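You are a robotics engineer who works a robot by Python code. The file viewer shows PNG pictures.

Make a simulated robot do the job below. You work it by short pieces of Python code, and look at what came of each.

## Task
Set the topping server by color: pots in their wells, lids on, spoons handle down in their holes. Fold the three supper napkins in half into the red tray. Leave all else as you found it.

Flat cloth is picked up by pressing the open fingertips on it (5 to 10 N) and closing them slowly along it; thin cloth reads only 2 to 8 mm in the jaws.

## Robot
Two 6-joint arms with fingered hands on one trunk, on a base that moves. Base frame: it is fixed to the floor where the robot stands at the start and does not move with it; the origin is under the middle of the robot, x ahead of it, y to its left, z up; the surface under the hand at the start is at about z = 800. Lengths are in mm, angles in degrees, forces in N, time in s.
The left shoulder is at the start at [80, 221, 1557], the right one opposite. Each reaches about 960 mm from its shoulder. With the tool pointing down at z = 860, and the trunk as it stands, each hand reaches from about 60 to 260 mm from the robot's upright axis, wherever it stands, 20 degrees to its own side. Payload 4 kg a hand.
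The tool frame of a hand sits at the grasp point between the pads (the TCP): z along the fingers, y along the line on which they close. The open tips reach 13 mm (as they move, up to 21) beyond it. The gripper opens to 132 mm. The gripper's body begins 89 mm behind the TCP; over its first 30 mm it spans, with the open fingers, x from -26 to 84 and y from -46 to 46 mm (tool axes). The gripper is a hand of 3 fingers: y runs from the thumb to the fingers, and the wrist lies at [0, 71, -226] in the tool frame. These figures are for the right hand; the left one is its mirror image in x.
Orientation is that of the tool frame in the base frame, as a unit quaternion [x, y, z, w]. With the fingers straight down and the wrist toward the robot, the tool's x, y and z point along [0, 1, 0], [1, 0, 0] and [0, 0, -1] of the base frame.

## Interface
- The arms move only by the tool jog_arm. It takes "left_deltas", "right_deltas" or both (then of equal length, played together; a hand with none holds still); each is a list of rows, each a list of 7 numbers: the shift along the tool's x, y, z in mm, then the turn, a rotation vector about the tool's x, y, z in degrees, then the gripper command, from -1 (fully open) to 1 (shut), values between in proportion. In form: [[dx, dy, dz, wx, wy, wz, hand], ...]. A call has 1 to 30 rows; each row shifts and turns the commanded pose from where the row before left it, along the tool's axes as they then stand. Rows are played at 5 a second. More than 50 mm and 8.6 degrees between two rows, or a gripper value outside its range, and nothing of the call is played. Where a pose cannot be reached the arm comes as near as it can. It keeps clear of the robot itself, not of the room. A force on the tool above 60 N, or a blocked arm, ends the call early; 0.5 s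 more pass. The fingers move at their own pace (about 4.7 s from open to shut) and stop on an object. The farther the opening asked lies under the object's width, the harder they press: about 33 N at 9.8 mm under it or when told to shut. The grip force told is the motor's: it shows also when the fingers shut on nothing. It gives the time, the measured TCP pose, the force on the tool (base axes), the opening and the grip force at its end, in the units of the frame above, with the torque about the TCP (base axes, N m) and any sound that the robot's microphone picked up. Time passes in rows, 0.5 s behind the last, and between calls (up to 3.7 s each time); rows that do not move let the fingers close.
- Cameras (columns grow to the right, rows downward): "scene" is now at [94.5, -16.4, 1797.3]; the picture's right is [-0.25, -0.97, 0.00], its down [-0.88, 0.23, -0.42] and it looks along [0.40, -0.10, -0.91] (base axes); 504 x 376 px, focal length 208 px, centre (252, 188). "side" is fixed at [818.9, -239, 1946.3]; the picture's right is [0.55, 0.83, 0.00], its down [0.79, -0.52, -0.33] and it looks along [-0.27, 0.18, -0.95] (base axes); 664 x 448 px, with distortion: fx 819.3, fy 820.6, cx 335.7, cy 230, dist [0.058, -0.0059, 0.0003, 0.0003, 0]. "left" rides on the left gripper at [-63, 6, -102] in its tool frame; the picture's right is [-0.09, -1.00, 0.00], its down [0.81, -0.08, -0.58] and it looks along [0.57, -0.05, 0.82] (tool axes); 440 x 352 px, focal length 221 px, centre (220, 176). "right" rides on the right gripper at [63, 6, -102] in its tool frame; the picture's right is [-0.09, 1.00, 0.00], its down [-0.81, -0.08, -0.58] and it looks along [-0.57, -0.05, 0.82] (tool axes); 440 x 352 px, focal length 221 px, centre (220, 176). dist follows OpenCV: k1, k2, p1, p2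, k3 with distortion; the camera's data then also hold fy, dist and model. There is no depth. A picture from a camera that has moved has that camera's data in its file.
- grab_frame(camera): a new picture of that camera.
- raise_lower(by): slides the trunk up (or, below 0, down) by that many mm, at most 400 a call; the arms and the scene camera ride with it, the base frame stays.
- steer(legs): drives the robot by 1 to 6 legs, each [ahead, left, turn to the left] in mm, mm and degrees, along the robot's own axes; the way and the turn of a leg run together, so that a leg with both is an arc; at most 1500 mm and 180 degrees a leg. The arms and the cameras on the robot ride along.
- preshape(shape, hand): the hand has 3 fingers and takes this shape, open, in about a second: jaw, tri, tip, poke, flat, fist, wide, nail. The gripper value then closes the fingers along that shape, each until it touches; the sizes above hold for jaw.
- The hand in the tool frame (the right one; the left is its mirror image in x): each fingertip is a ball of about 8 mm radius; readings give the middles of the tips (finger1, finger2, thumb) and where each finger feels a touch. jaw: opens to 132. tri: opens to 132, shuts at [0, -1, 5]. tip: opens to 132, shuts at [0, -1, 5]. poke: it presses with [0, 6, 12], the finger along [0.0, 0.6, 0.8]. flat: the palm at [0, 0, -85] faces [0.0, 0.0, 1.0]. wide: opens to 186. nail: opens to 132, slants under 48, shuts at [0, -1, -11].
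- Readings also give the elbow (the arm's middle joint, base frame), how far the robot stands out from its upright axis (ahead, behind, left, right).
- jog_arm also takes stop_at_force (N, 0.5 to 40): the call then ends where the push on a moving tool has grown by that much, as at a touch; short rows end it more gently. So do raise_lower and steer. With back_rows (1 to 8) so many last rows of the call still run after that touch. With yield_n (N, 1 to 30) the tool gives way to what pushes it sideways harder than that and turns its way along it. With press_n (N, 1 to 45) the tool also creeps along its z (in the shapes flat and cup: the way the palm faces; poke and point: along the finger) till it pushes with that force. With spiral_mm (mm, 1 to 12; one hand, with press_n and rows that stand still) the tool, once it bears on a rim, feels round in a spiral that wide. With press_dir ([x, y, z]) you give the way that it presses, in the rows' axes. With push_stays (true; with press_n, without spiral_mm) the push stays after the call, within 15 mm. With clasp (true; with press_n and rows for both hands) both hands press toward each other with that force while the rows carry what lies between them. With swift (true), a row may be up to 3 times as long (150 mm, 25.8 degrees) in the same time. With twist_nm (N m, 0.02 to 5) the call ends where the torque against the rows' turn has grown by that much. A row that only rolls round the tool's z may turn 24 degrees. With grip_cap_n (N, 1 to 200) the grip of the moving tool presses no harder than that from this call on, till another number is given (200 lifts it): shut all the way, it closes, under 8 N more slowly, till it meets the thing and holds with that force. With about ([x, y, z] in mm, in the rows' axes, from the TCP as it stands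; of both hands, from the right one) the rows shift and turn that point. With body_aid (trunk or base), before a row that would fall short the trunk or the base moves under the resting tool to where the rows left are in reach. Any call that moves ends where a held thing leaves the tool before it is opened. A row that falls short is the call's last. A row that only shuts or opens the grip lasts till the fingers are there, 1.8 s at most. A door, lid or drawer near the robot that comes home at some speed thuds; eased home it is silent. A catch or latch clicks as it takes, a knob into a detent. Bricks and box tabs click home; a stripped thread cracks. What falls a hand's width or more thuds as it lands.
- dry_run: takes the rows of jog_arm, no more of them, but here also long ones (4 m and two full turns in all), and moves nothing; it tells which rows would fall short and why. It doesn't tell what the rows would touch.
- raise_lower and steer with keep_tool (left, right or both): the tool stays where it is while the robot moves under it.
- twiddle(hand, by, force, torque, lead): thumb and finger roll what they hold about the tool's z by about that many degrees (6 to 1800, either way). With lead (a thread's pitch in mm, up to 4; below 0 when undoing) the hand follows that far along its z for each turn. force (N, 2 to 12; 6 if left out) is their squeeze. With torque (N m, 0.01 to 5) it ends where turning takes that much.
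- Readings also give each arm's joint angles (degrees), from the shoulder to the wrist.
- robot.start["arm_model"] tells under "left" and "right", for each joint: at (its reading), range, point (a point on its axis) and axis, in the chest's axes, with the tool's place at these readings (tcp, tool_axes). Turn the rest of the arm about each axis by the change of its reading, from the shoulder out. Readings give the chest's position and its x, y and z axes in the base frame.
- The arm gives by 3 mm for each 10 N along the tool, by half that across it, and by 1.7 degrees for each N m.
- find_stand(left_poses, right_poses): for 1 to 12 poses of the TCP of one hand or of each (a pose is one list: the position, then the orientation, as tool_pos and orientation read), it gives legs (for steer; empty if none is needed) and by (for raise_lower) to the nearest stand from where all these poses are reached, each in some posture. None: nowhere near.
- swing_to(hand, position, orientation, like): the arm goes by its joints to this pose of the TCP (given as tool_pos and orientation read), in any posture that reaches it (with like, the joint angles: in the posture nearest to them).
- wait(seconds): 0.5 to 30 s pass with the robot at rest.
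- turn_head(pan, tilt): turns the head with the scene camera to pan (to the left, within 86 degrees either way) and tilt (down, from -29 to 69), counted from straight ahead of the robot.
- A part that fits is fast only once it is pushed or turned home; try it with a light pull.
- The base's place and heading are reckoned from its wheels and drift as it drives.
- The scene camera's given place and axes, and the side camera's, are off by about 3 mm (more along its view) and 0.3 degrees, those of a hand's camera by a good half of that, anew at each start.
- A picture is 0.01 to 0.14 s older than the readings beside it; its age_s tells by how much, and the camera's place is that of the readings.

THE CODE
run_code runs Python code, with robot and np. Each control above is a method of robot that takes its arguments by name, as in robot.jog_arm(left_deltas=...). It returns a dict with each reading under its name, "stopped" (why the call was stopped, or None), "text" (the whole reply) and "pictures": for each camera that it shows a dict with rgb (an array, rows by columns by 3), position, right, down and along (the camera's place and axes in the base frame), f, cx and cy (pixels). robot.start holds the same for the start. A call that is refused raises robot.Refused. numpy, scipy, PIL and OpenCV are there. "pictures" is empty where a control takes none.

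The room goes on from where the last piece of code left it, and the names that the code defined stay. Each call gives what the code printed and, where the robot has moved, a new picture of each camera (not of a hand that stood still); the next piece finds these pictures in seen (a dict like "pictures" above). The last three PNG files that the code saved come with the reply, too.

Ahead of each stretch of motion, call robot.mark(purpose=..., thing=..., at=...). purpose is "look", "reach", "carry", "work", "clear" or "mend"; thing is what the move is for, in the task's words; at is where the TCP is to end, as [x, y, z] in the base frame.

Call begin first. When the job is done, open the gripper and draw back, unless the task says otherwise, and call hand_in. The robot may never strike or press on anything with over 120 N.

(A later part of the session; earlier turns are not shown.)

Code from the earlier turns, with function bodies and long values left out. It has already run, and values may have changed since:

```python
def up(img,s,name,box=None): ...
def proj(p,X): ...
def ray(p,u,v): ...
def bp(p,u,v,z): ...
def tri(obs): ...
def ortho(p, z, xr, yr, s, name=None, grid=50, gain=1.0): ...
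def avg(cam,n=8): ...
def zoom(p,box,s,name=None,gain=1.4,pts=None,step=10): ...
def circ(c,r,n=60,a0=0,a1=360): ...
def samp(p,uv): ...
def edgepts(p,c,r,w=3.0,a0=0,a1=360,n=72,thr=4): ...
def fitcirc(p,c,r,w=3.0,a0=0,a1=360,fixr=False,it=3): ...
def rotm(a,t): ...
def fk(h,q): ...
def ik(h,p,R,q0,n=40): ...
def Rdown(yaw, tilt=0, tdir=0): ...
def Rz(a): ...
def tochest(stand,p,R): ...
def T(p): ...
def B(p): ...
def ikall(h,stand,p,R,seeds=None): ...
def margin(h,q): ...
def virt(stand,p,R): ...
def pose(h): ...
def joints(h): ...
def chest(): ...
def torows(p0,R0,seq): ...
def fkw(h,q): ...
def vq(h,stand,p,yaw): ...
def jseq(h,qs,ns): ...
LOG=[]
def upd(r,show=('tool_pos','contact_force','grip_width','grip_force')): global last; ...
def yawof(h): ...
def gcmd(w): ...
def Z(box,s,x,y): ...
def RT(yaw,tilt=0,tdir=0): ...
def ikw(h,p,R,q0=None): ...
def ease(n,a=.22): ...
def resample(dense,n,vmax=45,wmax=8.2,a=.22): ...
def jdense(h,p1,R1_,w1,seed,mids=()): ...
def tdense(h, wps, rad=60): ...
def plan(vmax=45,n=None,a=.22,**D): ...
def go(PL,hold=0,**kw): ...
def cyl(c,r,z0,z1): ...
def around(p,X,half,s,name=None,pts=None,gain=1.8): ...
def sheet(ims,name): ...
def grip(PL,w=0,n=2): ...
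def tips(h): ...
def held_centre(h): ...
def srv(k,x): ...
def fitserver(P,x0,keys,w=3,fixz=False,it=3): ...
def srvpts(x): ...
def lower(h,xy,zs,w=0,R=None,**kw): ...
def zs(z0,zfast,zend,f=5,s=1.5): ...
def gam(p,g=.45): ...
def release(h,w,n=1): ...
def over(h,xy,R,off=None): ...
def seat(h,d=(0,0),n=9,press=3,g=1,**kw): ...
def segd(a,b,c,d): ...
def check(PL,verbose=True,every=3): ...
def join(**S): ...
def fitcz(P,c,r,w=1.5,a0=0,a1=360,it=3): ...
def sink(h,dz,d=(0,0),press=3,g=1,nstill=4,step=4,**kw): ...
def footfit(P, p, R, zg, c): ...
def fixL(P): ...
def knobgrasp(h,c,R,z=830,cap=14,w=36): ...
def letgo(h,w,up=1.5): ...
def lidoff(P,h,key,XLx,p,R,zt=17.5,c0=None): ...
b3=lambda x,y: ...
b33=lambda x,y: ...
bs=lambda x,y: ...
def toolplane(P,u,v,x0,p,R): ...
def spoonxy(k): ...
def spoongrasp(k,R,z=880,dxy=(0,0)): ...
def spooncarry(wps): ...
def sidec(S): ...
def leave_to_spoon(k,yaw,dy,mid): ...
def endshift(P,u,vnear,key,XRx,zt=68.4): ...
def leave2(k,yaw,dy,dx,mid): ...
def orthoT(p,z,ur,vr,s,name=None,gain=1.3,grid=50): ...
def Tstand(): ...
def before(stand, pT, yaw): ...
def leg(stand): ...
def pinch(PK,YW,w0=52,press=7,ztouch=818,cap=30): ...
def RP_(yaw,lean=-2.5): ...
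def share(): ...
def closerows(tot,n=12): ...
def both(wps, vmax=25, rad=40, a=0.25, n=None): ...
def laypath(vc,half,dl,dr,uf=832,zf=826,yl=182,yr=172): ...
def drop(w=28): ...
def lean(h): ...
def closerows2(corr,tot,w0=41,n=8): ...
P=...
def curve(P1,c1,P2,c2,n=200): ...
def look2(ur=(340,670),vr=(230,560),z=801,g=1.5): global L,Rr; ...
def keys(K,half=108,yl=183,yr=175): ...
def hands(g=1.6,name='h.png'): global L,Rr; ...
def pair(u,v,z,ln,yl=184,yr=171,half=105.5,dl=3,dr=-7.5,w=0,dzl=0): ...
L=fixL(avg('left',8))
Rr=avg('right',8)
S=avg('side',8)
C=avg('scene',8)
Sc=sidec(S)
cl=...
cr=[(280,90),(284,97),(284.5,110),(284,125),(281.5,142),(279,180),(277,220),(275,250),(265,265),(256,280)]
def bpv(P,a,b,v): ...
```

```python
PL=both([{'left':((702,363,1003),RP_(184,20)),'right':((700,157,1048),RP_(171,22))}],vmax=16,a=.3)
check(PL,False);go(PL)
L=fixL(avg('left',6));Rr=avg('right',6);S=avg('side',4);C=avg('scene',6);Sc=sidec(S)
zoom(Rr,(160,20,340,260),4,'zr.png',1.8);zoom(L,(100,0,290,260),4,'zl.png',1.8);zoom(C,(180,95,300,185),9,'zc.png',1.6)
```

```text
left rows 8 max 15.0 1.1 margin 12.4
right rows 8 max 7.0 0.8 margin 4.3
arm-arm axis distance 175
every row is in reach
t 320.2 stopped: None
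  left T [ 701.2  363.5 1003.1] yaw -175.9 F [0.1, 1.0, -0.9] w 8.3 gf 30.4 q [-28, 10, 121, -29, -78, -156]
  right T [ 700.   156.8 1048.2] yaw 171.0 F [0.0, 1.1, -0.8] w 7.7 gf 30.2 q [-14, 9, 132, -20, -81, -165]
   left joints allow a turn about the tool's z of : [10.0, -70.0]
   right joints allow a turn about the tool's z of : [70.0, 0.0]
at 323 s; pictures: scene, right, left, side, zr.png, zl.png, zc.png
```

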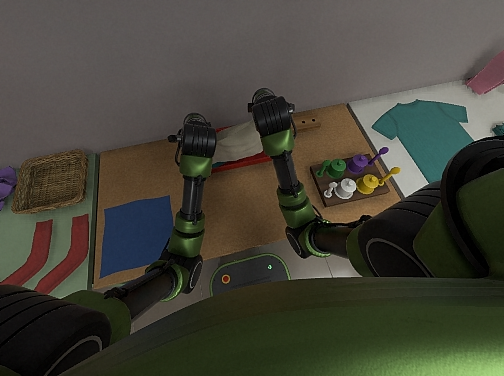

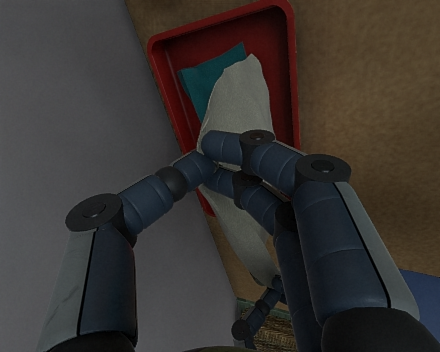

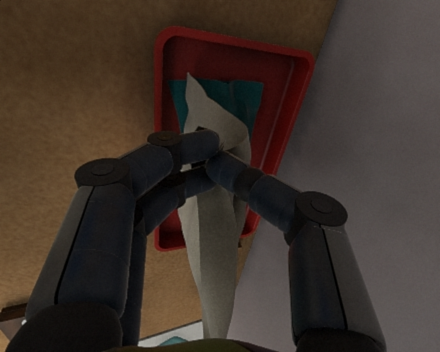

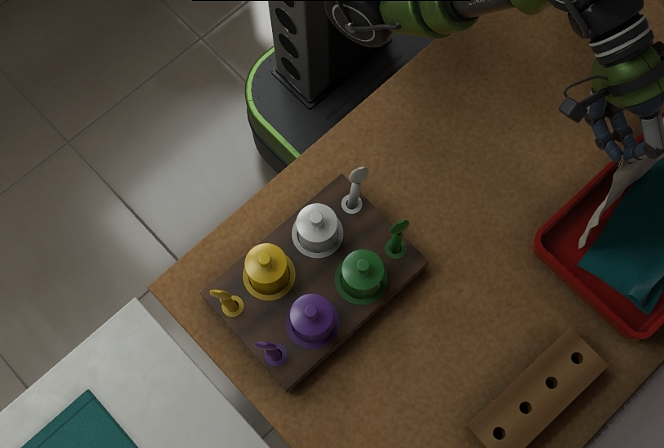

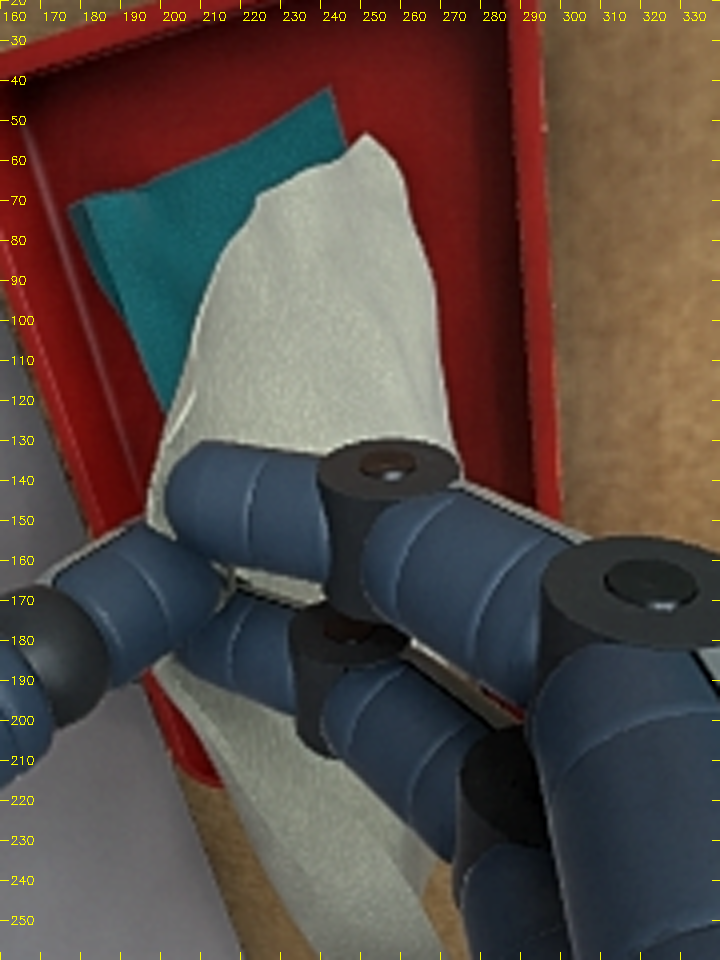

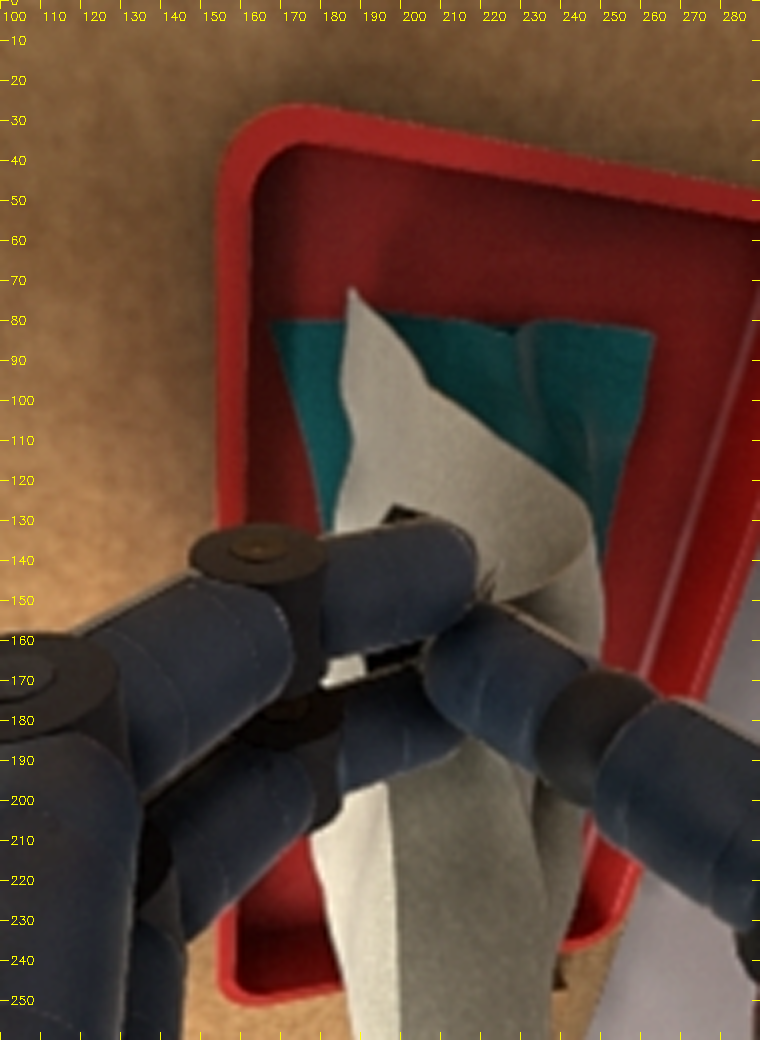

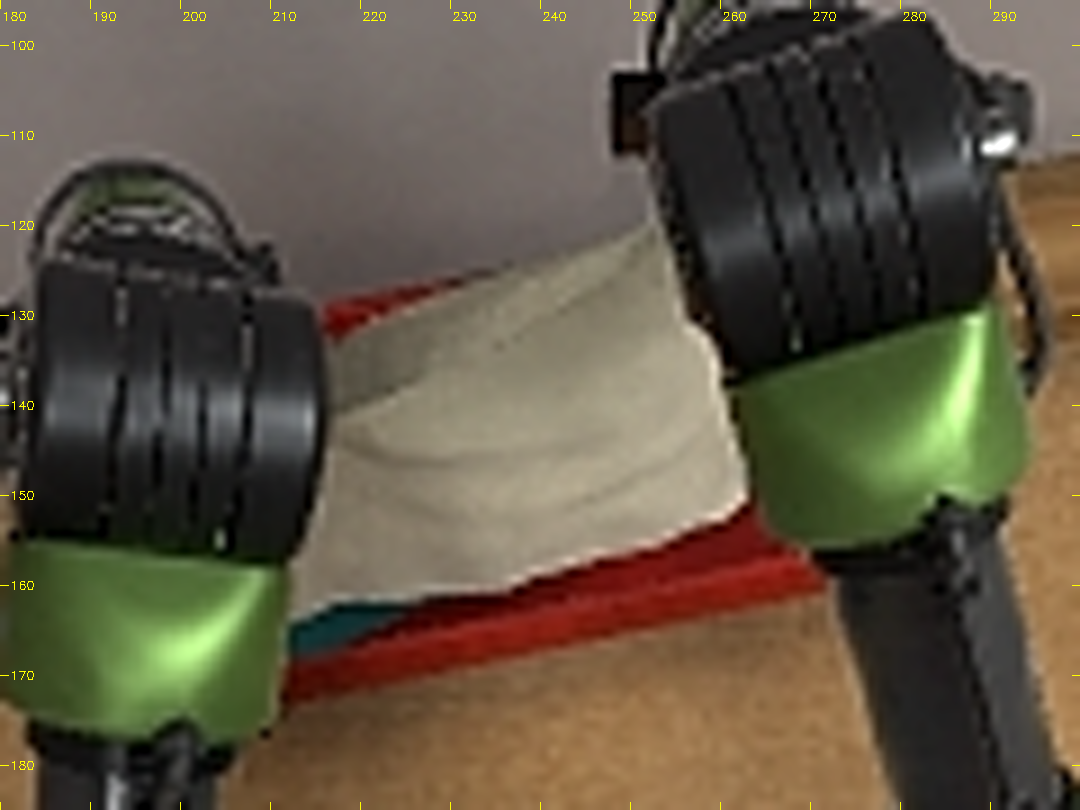

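```python
cs=[(212,164.3),(217,162.3),(226,161.7),(235,160.7),(245,157.5),(255,154.3),(262,151.5)]
cl=[(188,72),(186,85),(185,97),(188,110),(185,122),(183,133),(180,170),(178,210),(183,235),(187,260),(192,285)]
curve(C,cs,L,cl);
cr=[(251.5,53.5),(258,60),(261,70),(263,80),(268,90),(270,110),(272,132),(275,141),(274,190),(269,236),(266,246)]
curve(C,cs,Rr,cr);
X,e=tri([(Rr,251.5,53.5),(Sc,580,249)]);print('R corner',T(X).round(1),e)
for a in [(200,126),(220,150),(223,143),(235,147),(247,135),(244,123),(225,109),(207,96),(200,83),(188,72)]:
    print(a,[bpv(L,*a,v).round().tolist() for v in(365,372,379,386)])
zoom(Rr,(215,220,315,352),8,'zr.png',1.8);zoom(L,(180,105,280,235),9,'zl.png',2.2)
```

```text
(212, 164.3) [724.  351.6 821. ] 0.1
(217, 162.3) [727.8 328.8 822.4] 0.1
(226, 161.7) [726.6 290.5 813.5] 0.2
(235, 160.7) [729.  250.4 802.5] 0.0
(245, 157.5) [727.2 204.8 813.1] 0.4
(255, 154.3) [725.2 159.5 825.2] 0.1
(262, 151.5) [732.4 125.7 823.6] 0.3
arc 232.6
(212, 164.3) [739.7 353.3 797.1] 0.4
(217, 162.3) [733.4 329.4 814.5] 0.7
(226, 161.7) [731.1 290.  805.6] 0.8
(235, 160.7) [732.7 249.9 796.4] 0.1
(245, 157.5) [726.9 204.9 814.5] 0.2
(255, 154.3) [732.6 157.4 813.6] 0.0
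(262, 151.5) [739.4 126.1 817.1] 4.3
arc 240.8
R corner [739.7 127.4 825.3] [array([-0.2,  0.3]), array([-0.3, -0. ])]
(200, 126) [[705.0, 365.0, 951.0], [699.0, 372.0, 968.0], [694.0, 379.0, 985.0], [688.0, 386.0, 1003.0]]
(220, 150) [[707.0, 365.0, 989.0], [701.0, 372.0, 1002.0], [695.0, 379.0, 1014.0], [690.0, 386.0, 1027.0]]
(223, 143) [[713.0, 365.0, 979.0], [706.0, 372.0, 993.0], [700.0, 379.0, 1007.0], [693.0, 386.0, 1021.0]]
(235, 147) [[719.0, 365.0, 985.0], [712.0, 372.0, 998.0], [705.0, 379.0, 1012.0], [697.0, 386.0, 1025.0]]
(247, 135) [[737.0, 365.0, 967.0], [728.0, 372.0, 982.0], [718.0, 379.0, 997.0], [709.0, 386.0, 1013.0]]
(244, 123) [[746.0, 365.0, 943.0], [735.0, 372.0, 961.0], [725.0, 379.0, 979.0], [715.0, 386.0, 997.0]]
(225, 109) [[742.0, 365.0, 908.0], [732.0, 372.0, 930.0], [722.0, 379.0, 952.0], [712.0, 386.0, 974.0]]
(207, 96) [[736.0, 365.0, 867.0], [727.0, 372.0, 894.0], [718.0, 379.0, 921.0], [709.0, 386.0, 948.0]]
(200, 83) [[746.0, 365.0, 807.0], [735.0, 372.0, 841.0], [725.0, 379.0, 875.0], [715.0, 386.0, 908.0]]
(188, 72) [[746.0, 365.0, 739.0], [735.0, 372.0, 781.0], [725.0, 379.0, 822.0], [715.0, 386.0, 863.0]]
at 323 s; pictures: zr.png, zl.png
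```

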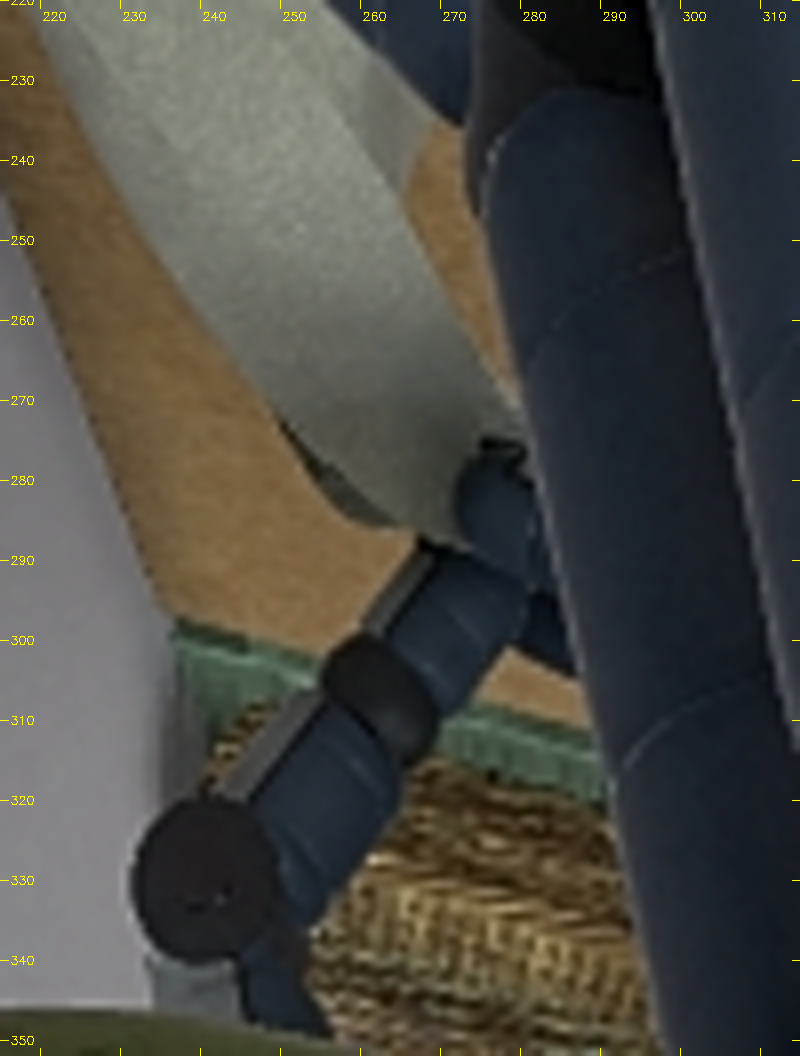

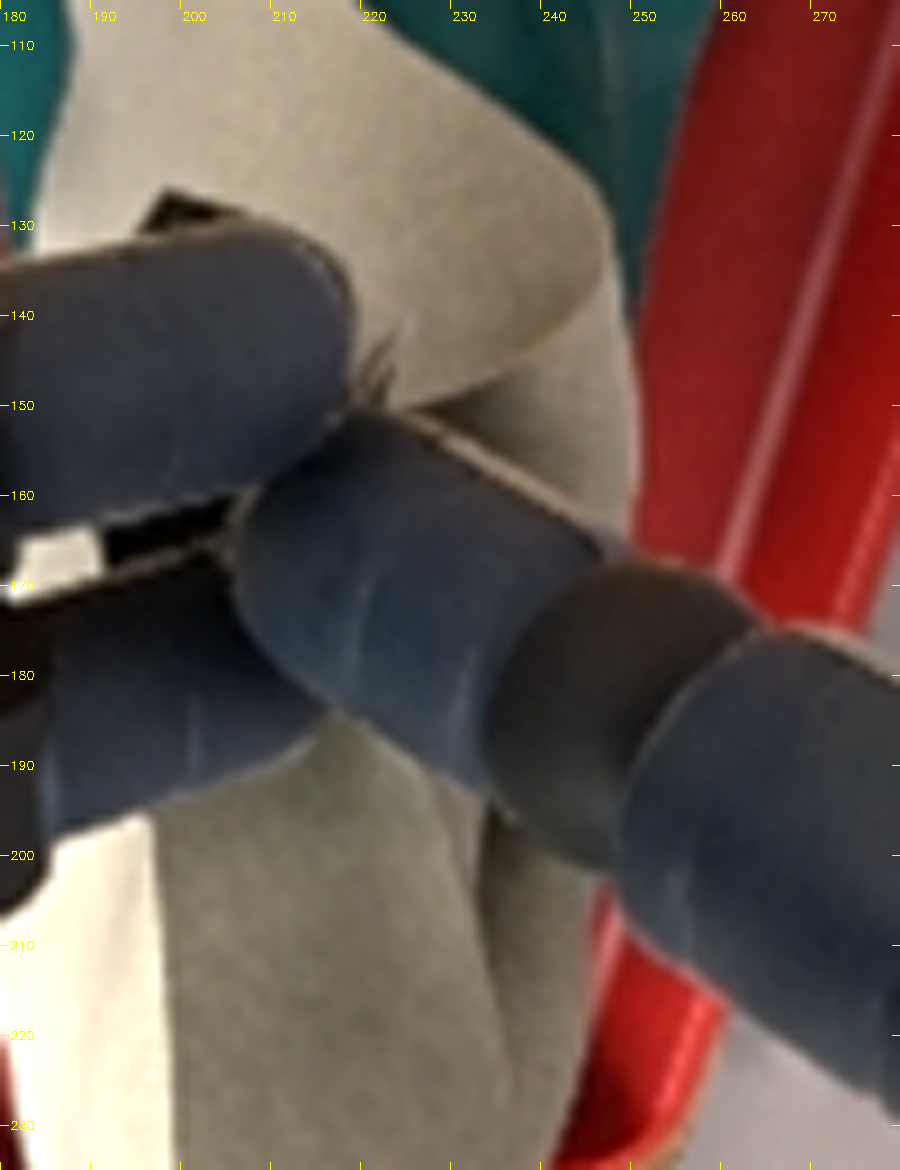

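```python
robot.mark(purpose='work',thing='beige supper napkin (fold in half in the red tray)',at=B((776,358,850)).tolist())
W=[((760,362,974,17),(757,153,1007,18)),((808,360,925,12),(806,150,950,12)),((818,359,893,7),(812,149,908,7)),((792,358.5,866,2),(775,148.5,870,2))]
PL=both([{'left':(a[:3],RP_(184,a[3])),'right':(b[:3],RP_(171,b[3]))} for a,b in W],vmax=17,rad=25,a=.22)
check(PL,False);go(PL);look2((660,920),(70,430),z=812,g=1.8);hands()
```

```text
left rows 18 max 14.3 2.3 margin 16.1
right rows 18 max 16.8 2.0 margin 6.8
arm-arm axis distance 178
every row is in reach
t 327.3 stopped: None
  left T [792.4 357.7 865.3] yaw -176.0 F [0.7, 0.0, -1.4] w 8.3 gf 30.1 q [-20, 24, 82, -17, -68, -155]
  right T [774.  147.5 869.2] yaw 171.0 F [0.2, 0.1, 0.0] w 7.7 gf 29.9 q [-8, 18, 93, -12, -71, -163]
   left joints allow a turn about the tool's z of : [10.0, -100.0]
   right joints allow a turn about the tool's z of : [90.0, 0.0]
at 333 s; pictures: scene, right, left, side, oL.png, oR.png, h.png
```

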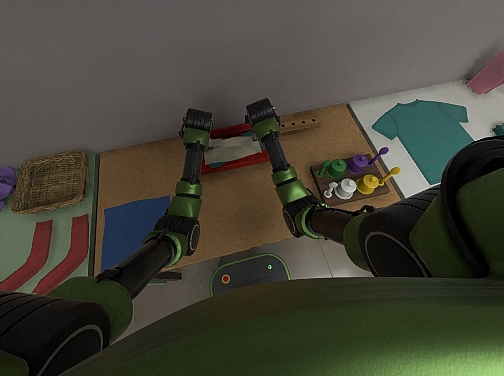

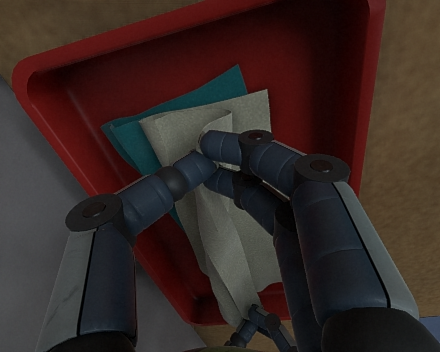

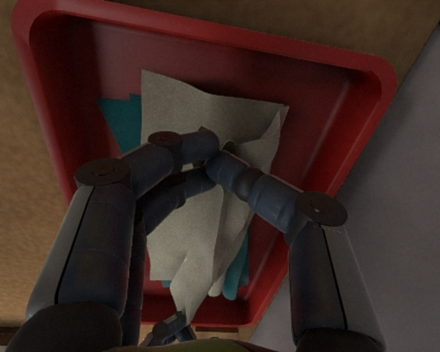

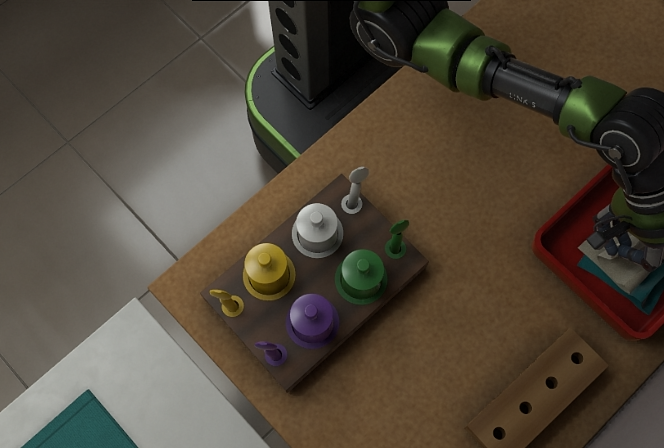

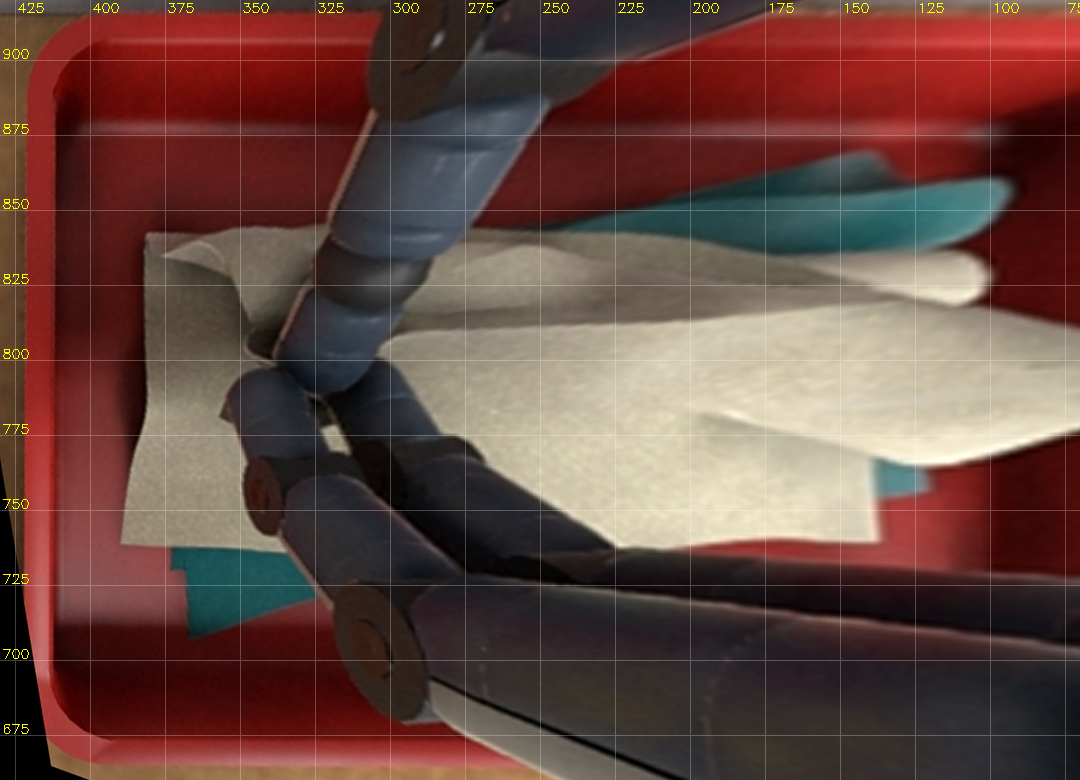

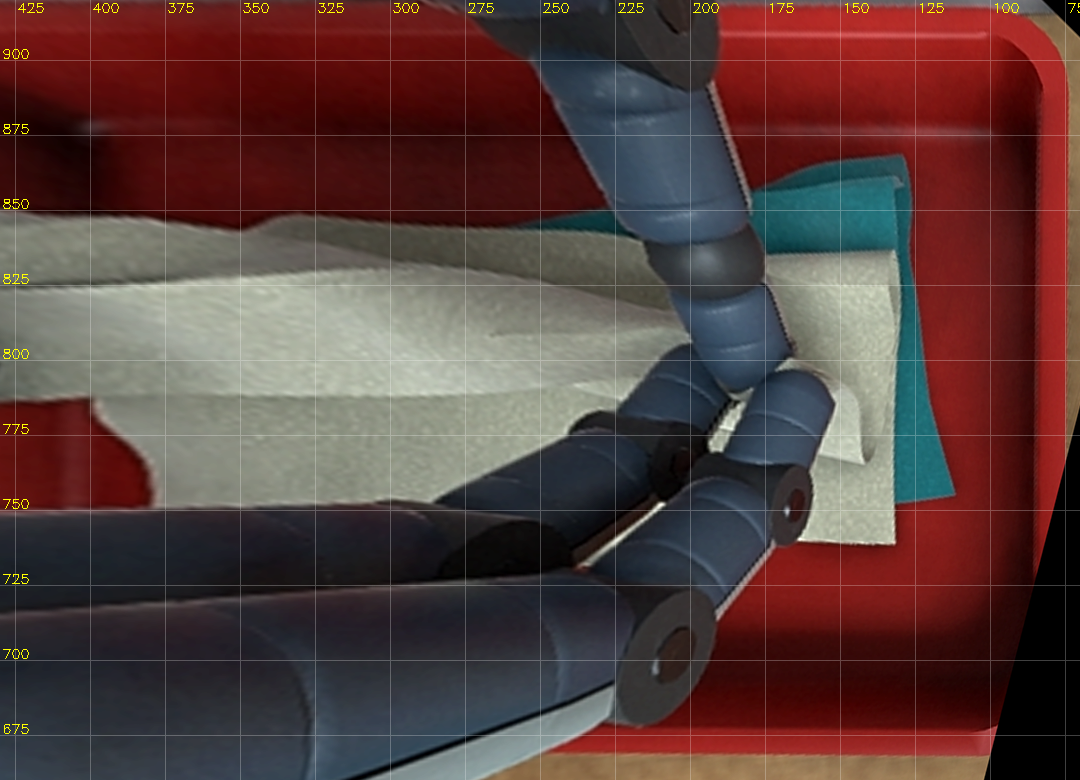

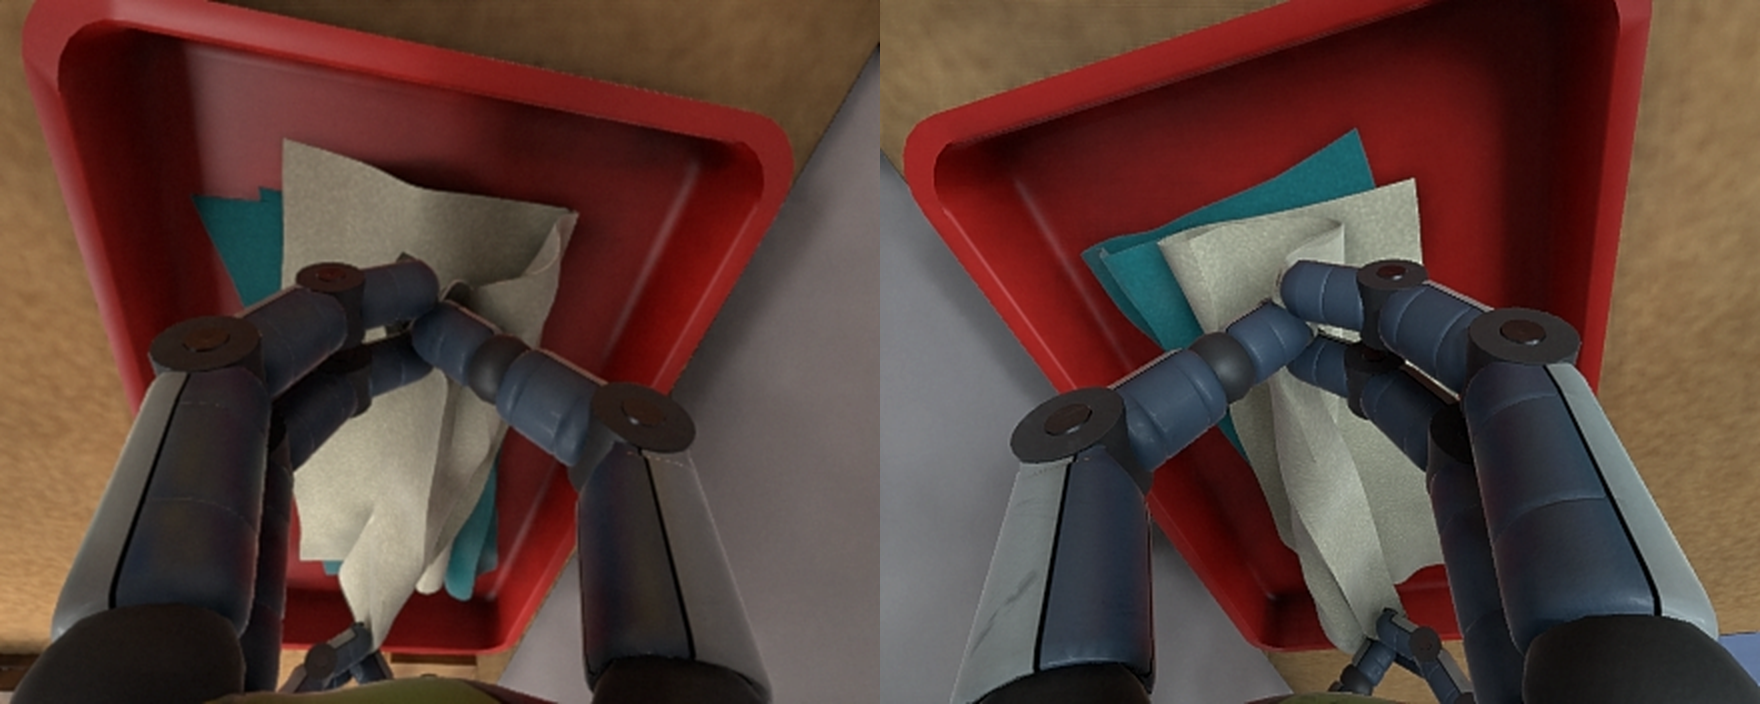

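```python
W=[((818,358.5,912,8),(803,148.5,932,8)),((850,358.5,934,14),(848,149,957,14)),((853,358.5,902,13),(851,149,918,13))]
PL=both([{'left':(a[:3],RP_(184,a[3])),'right':(b[:3],RP_(171,b[3]))} for a,b in W],vmax=16,rad=14,a=.22)
check(PL,True);go(PL);look2((660,920),(70,430),z=812,g=1.8);hands()
```

```text
l 0 [794. 358. 867.] tilt 2 q [-20, 25, 81, -17, -67, -155] e 0.0 umax 841 elb [ 396.  470. 1031.]
l 3 [808. 358. 894.] tilt 6 q [-20, 26, 83, -19, -67, -155] e 0.1 umax 852 elb [ 401.  468. 1034.]
l 6 [832. 358. 922.] tilt 11 q [-20, 28, 84, -20, -65, -155] e 0.2 umax 870 elb [ 410.  465. 1040.]
l 9 [852. 359. 911.] tilt 13 q [-20, 29, 80, -22, -59, -153] e 0.2 umax 887 elb [ 415.  465. 1044.]
l 11 [853. 359. 902.] tilt 13 q [-20, 29, 78, -22, -58, -153] e 0.0 umax 888 elb [ 415.  465. 1044.]
left rows 12 max 12.2 1.9 margin 16.7
r 0 [775. 148. 872.] tilt 2 q [-8, 18, 92, -12, -70, -163] e 0.0 umax 823 elb [ 367.  116. 1010.]
r 3 [792. 148. 909.] tilt 6 q [-8, 20, 95, -13, -71, -164] e 0.0 umax 835 elb [ 378.  118. 1015.]
r 6 [823. 149. 943.] tilt 11 q [-8, 23, 95, -14, -69, -164] e 0.0 umax 861 elb [ 396.  121. 1025.]
r 9 [850. 149. 930.] tilt 13 q [-8, 25, 89, -15, -63, -162] e 0.0 umax 884 elb [ 406.  122. 1030.]
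r 11 [851. 149. 918.] tilt 13 q [-8, 25, 87, -15, -61, -162] e 0.0 umax 886 elb [ 404.  122. 1030.]
right rows 12 max 16.0 1.9 margin 7.9
arm-arm axis distance 183
every row is in reach
t 340.4 stopped: None
  left T [853.5 357.9 902.2] yaw -176.1 F [0.7, 0.8, -1.5] w 8.1 gf 30.3 q [-20, 28, 80, -22, -59, -153]
  right T [851.  148.7 918.1] yaw 171.0 F [0.2, -0.1, -0.5] w 7.3 gf 30.2 q [-8, 24, 89, -15, -61, -162]
   left joints allow a turn about the tool's z of : [10.0, -330.0]
   right joints allow a turn about the tool's z of : [110.0, 0.0]
at 343 s; pictures: scene, right, left, side, oL.png, oR.png, h.png
```

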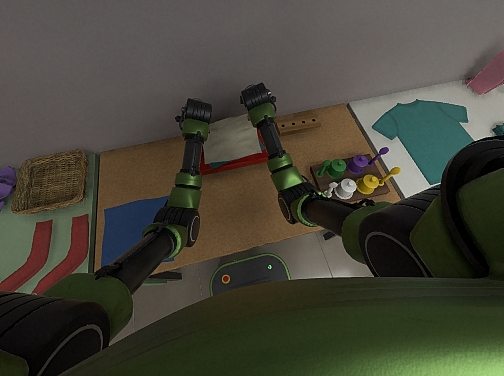

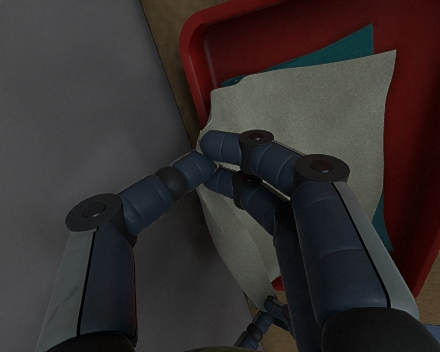

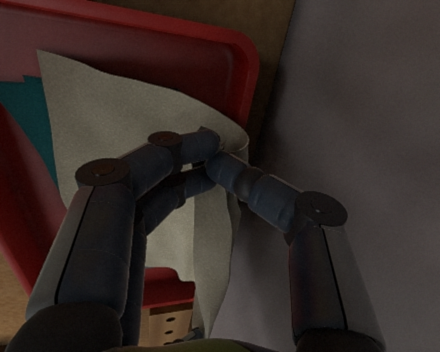

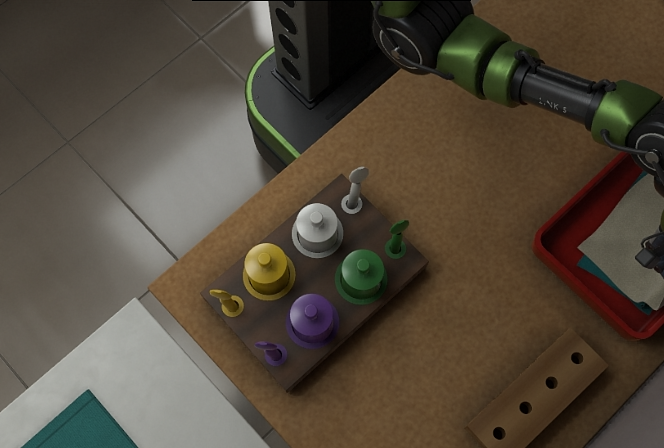

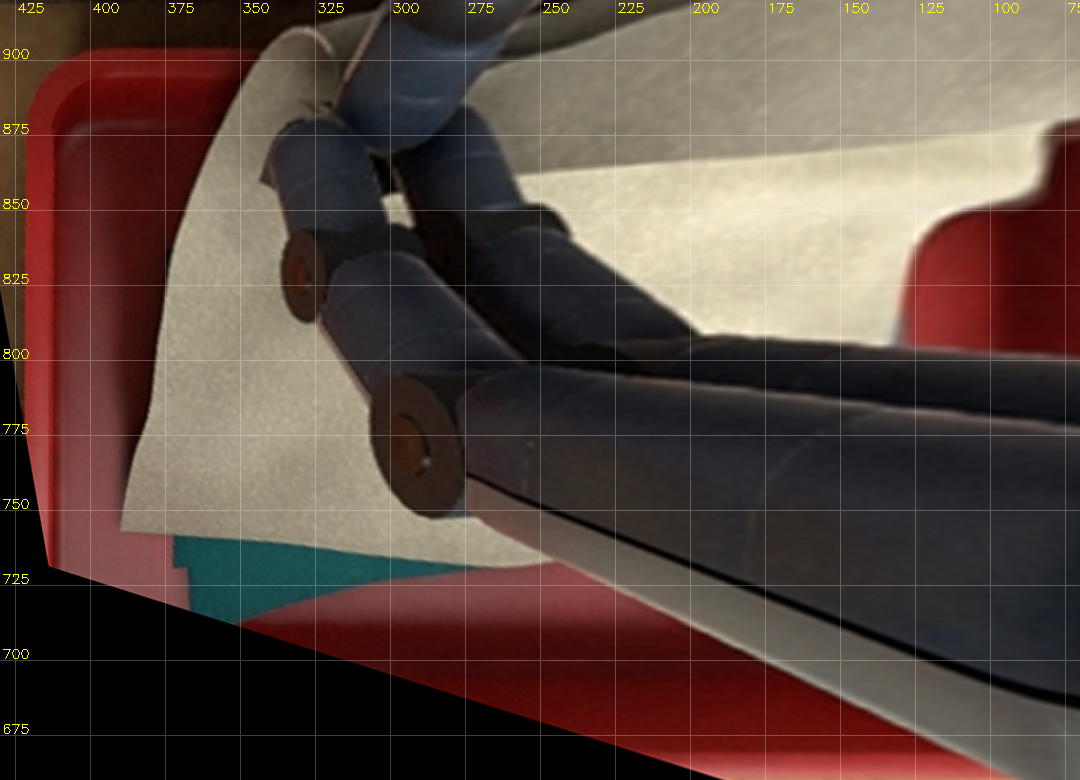

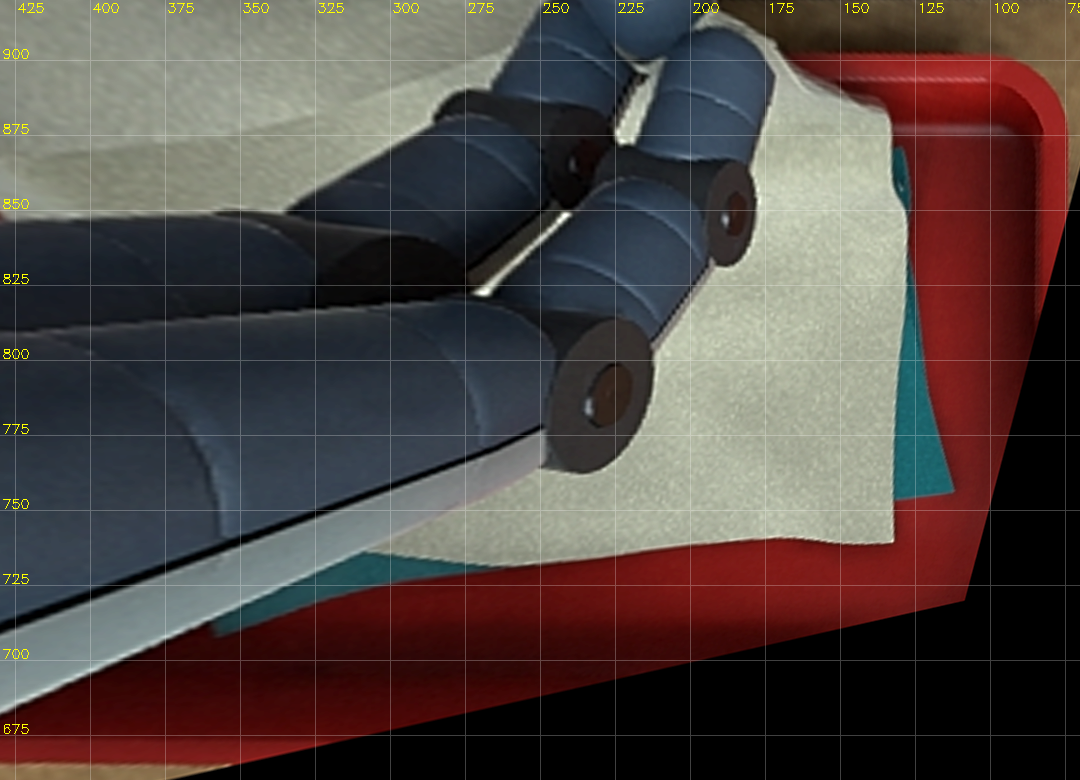

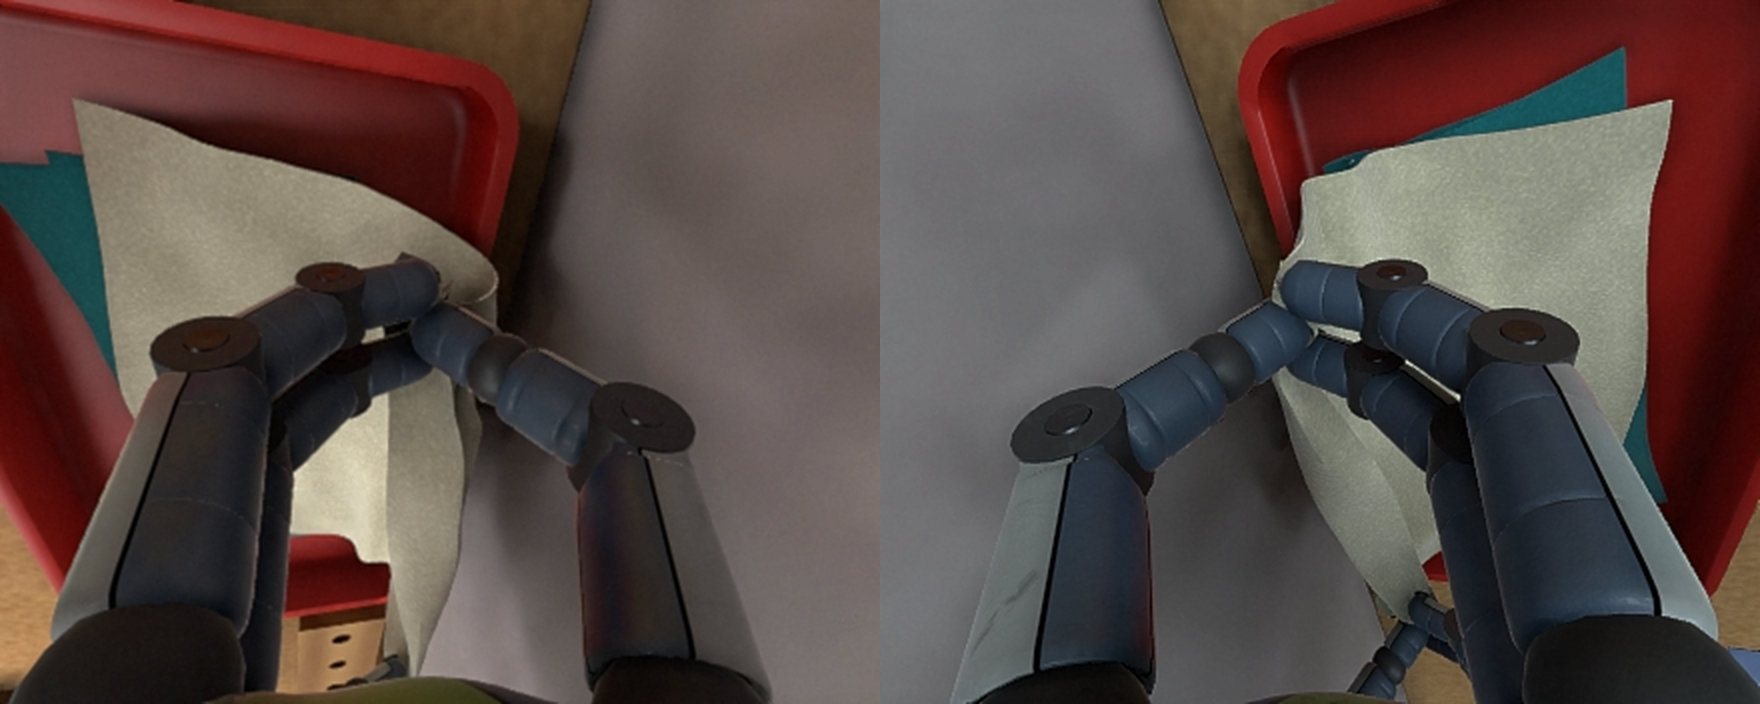

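```python
W=[((852,359,876,11),(840,149.5,908,11)),((829,359.5,865,5),(806,150,888,5)),((798,360,853,0),(770,151,855,0))]
PL=both([{'left':(a[:3],RP_(184,a[3])),'right':(b[:3],RP_(171,b[3]))} for a,b in W],vmax=14,rad=14,a=.22)
go(PL);look2((660,920),(70,430),z=815,g=1.8);hands()
```

```text
t 345.7 stopped: None
  left T [797.  360.5 853.6] yaw -176.0 F [1.3, 1.4, -0.4] w 8.1 gf 29.8 q [-20, 26, 78, -16, -68, -155]
  right T [769.6 151.1 855.1] yaw 170.8 F [0.0, 0.0, -0.5] w 7.3 gf 29.5 q [-8, 18, 91, -12, -70, -163]
   left joints allow a turn about the tool's z of : [10.0, -120.0]
   right joints allow a turn about the tool's z of : [90.0, 0.0]
at 352 s; pictures: scene, right, left, side, oL.png, oR.png, h.png
```

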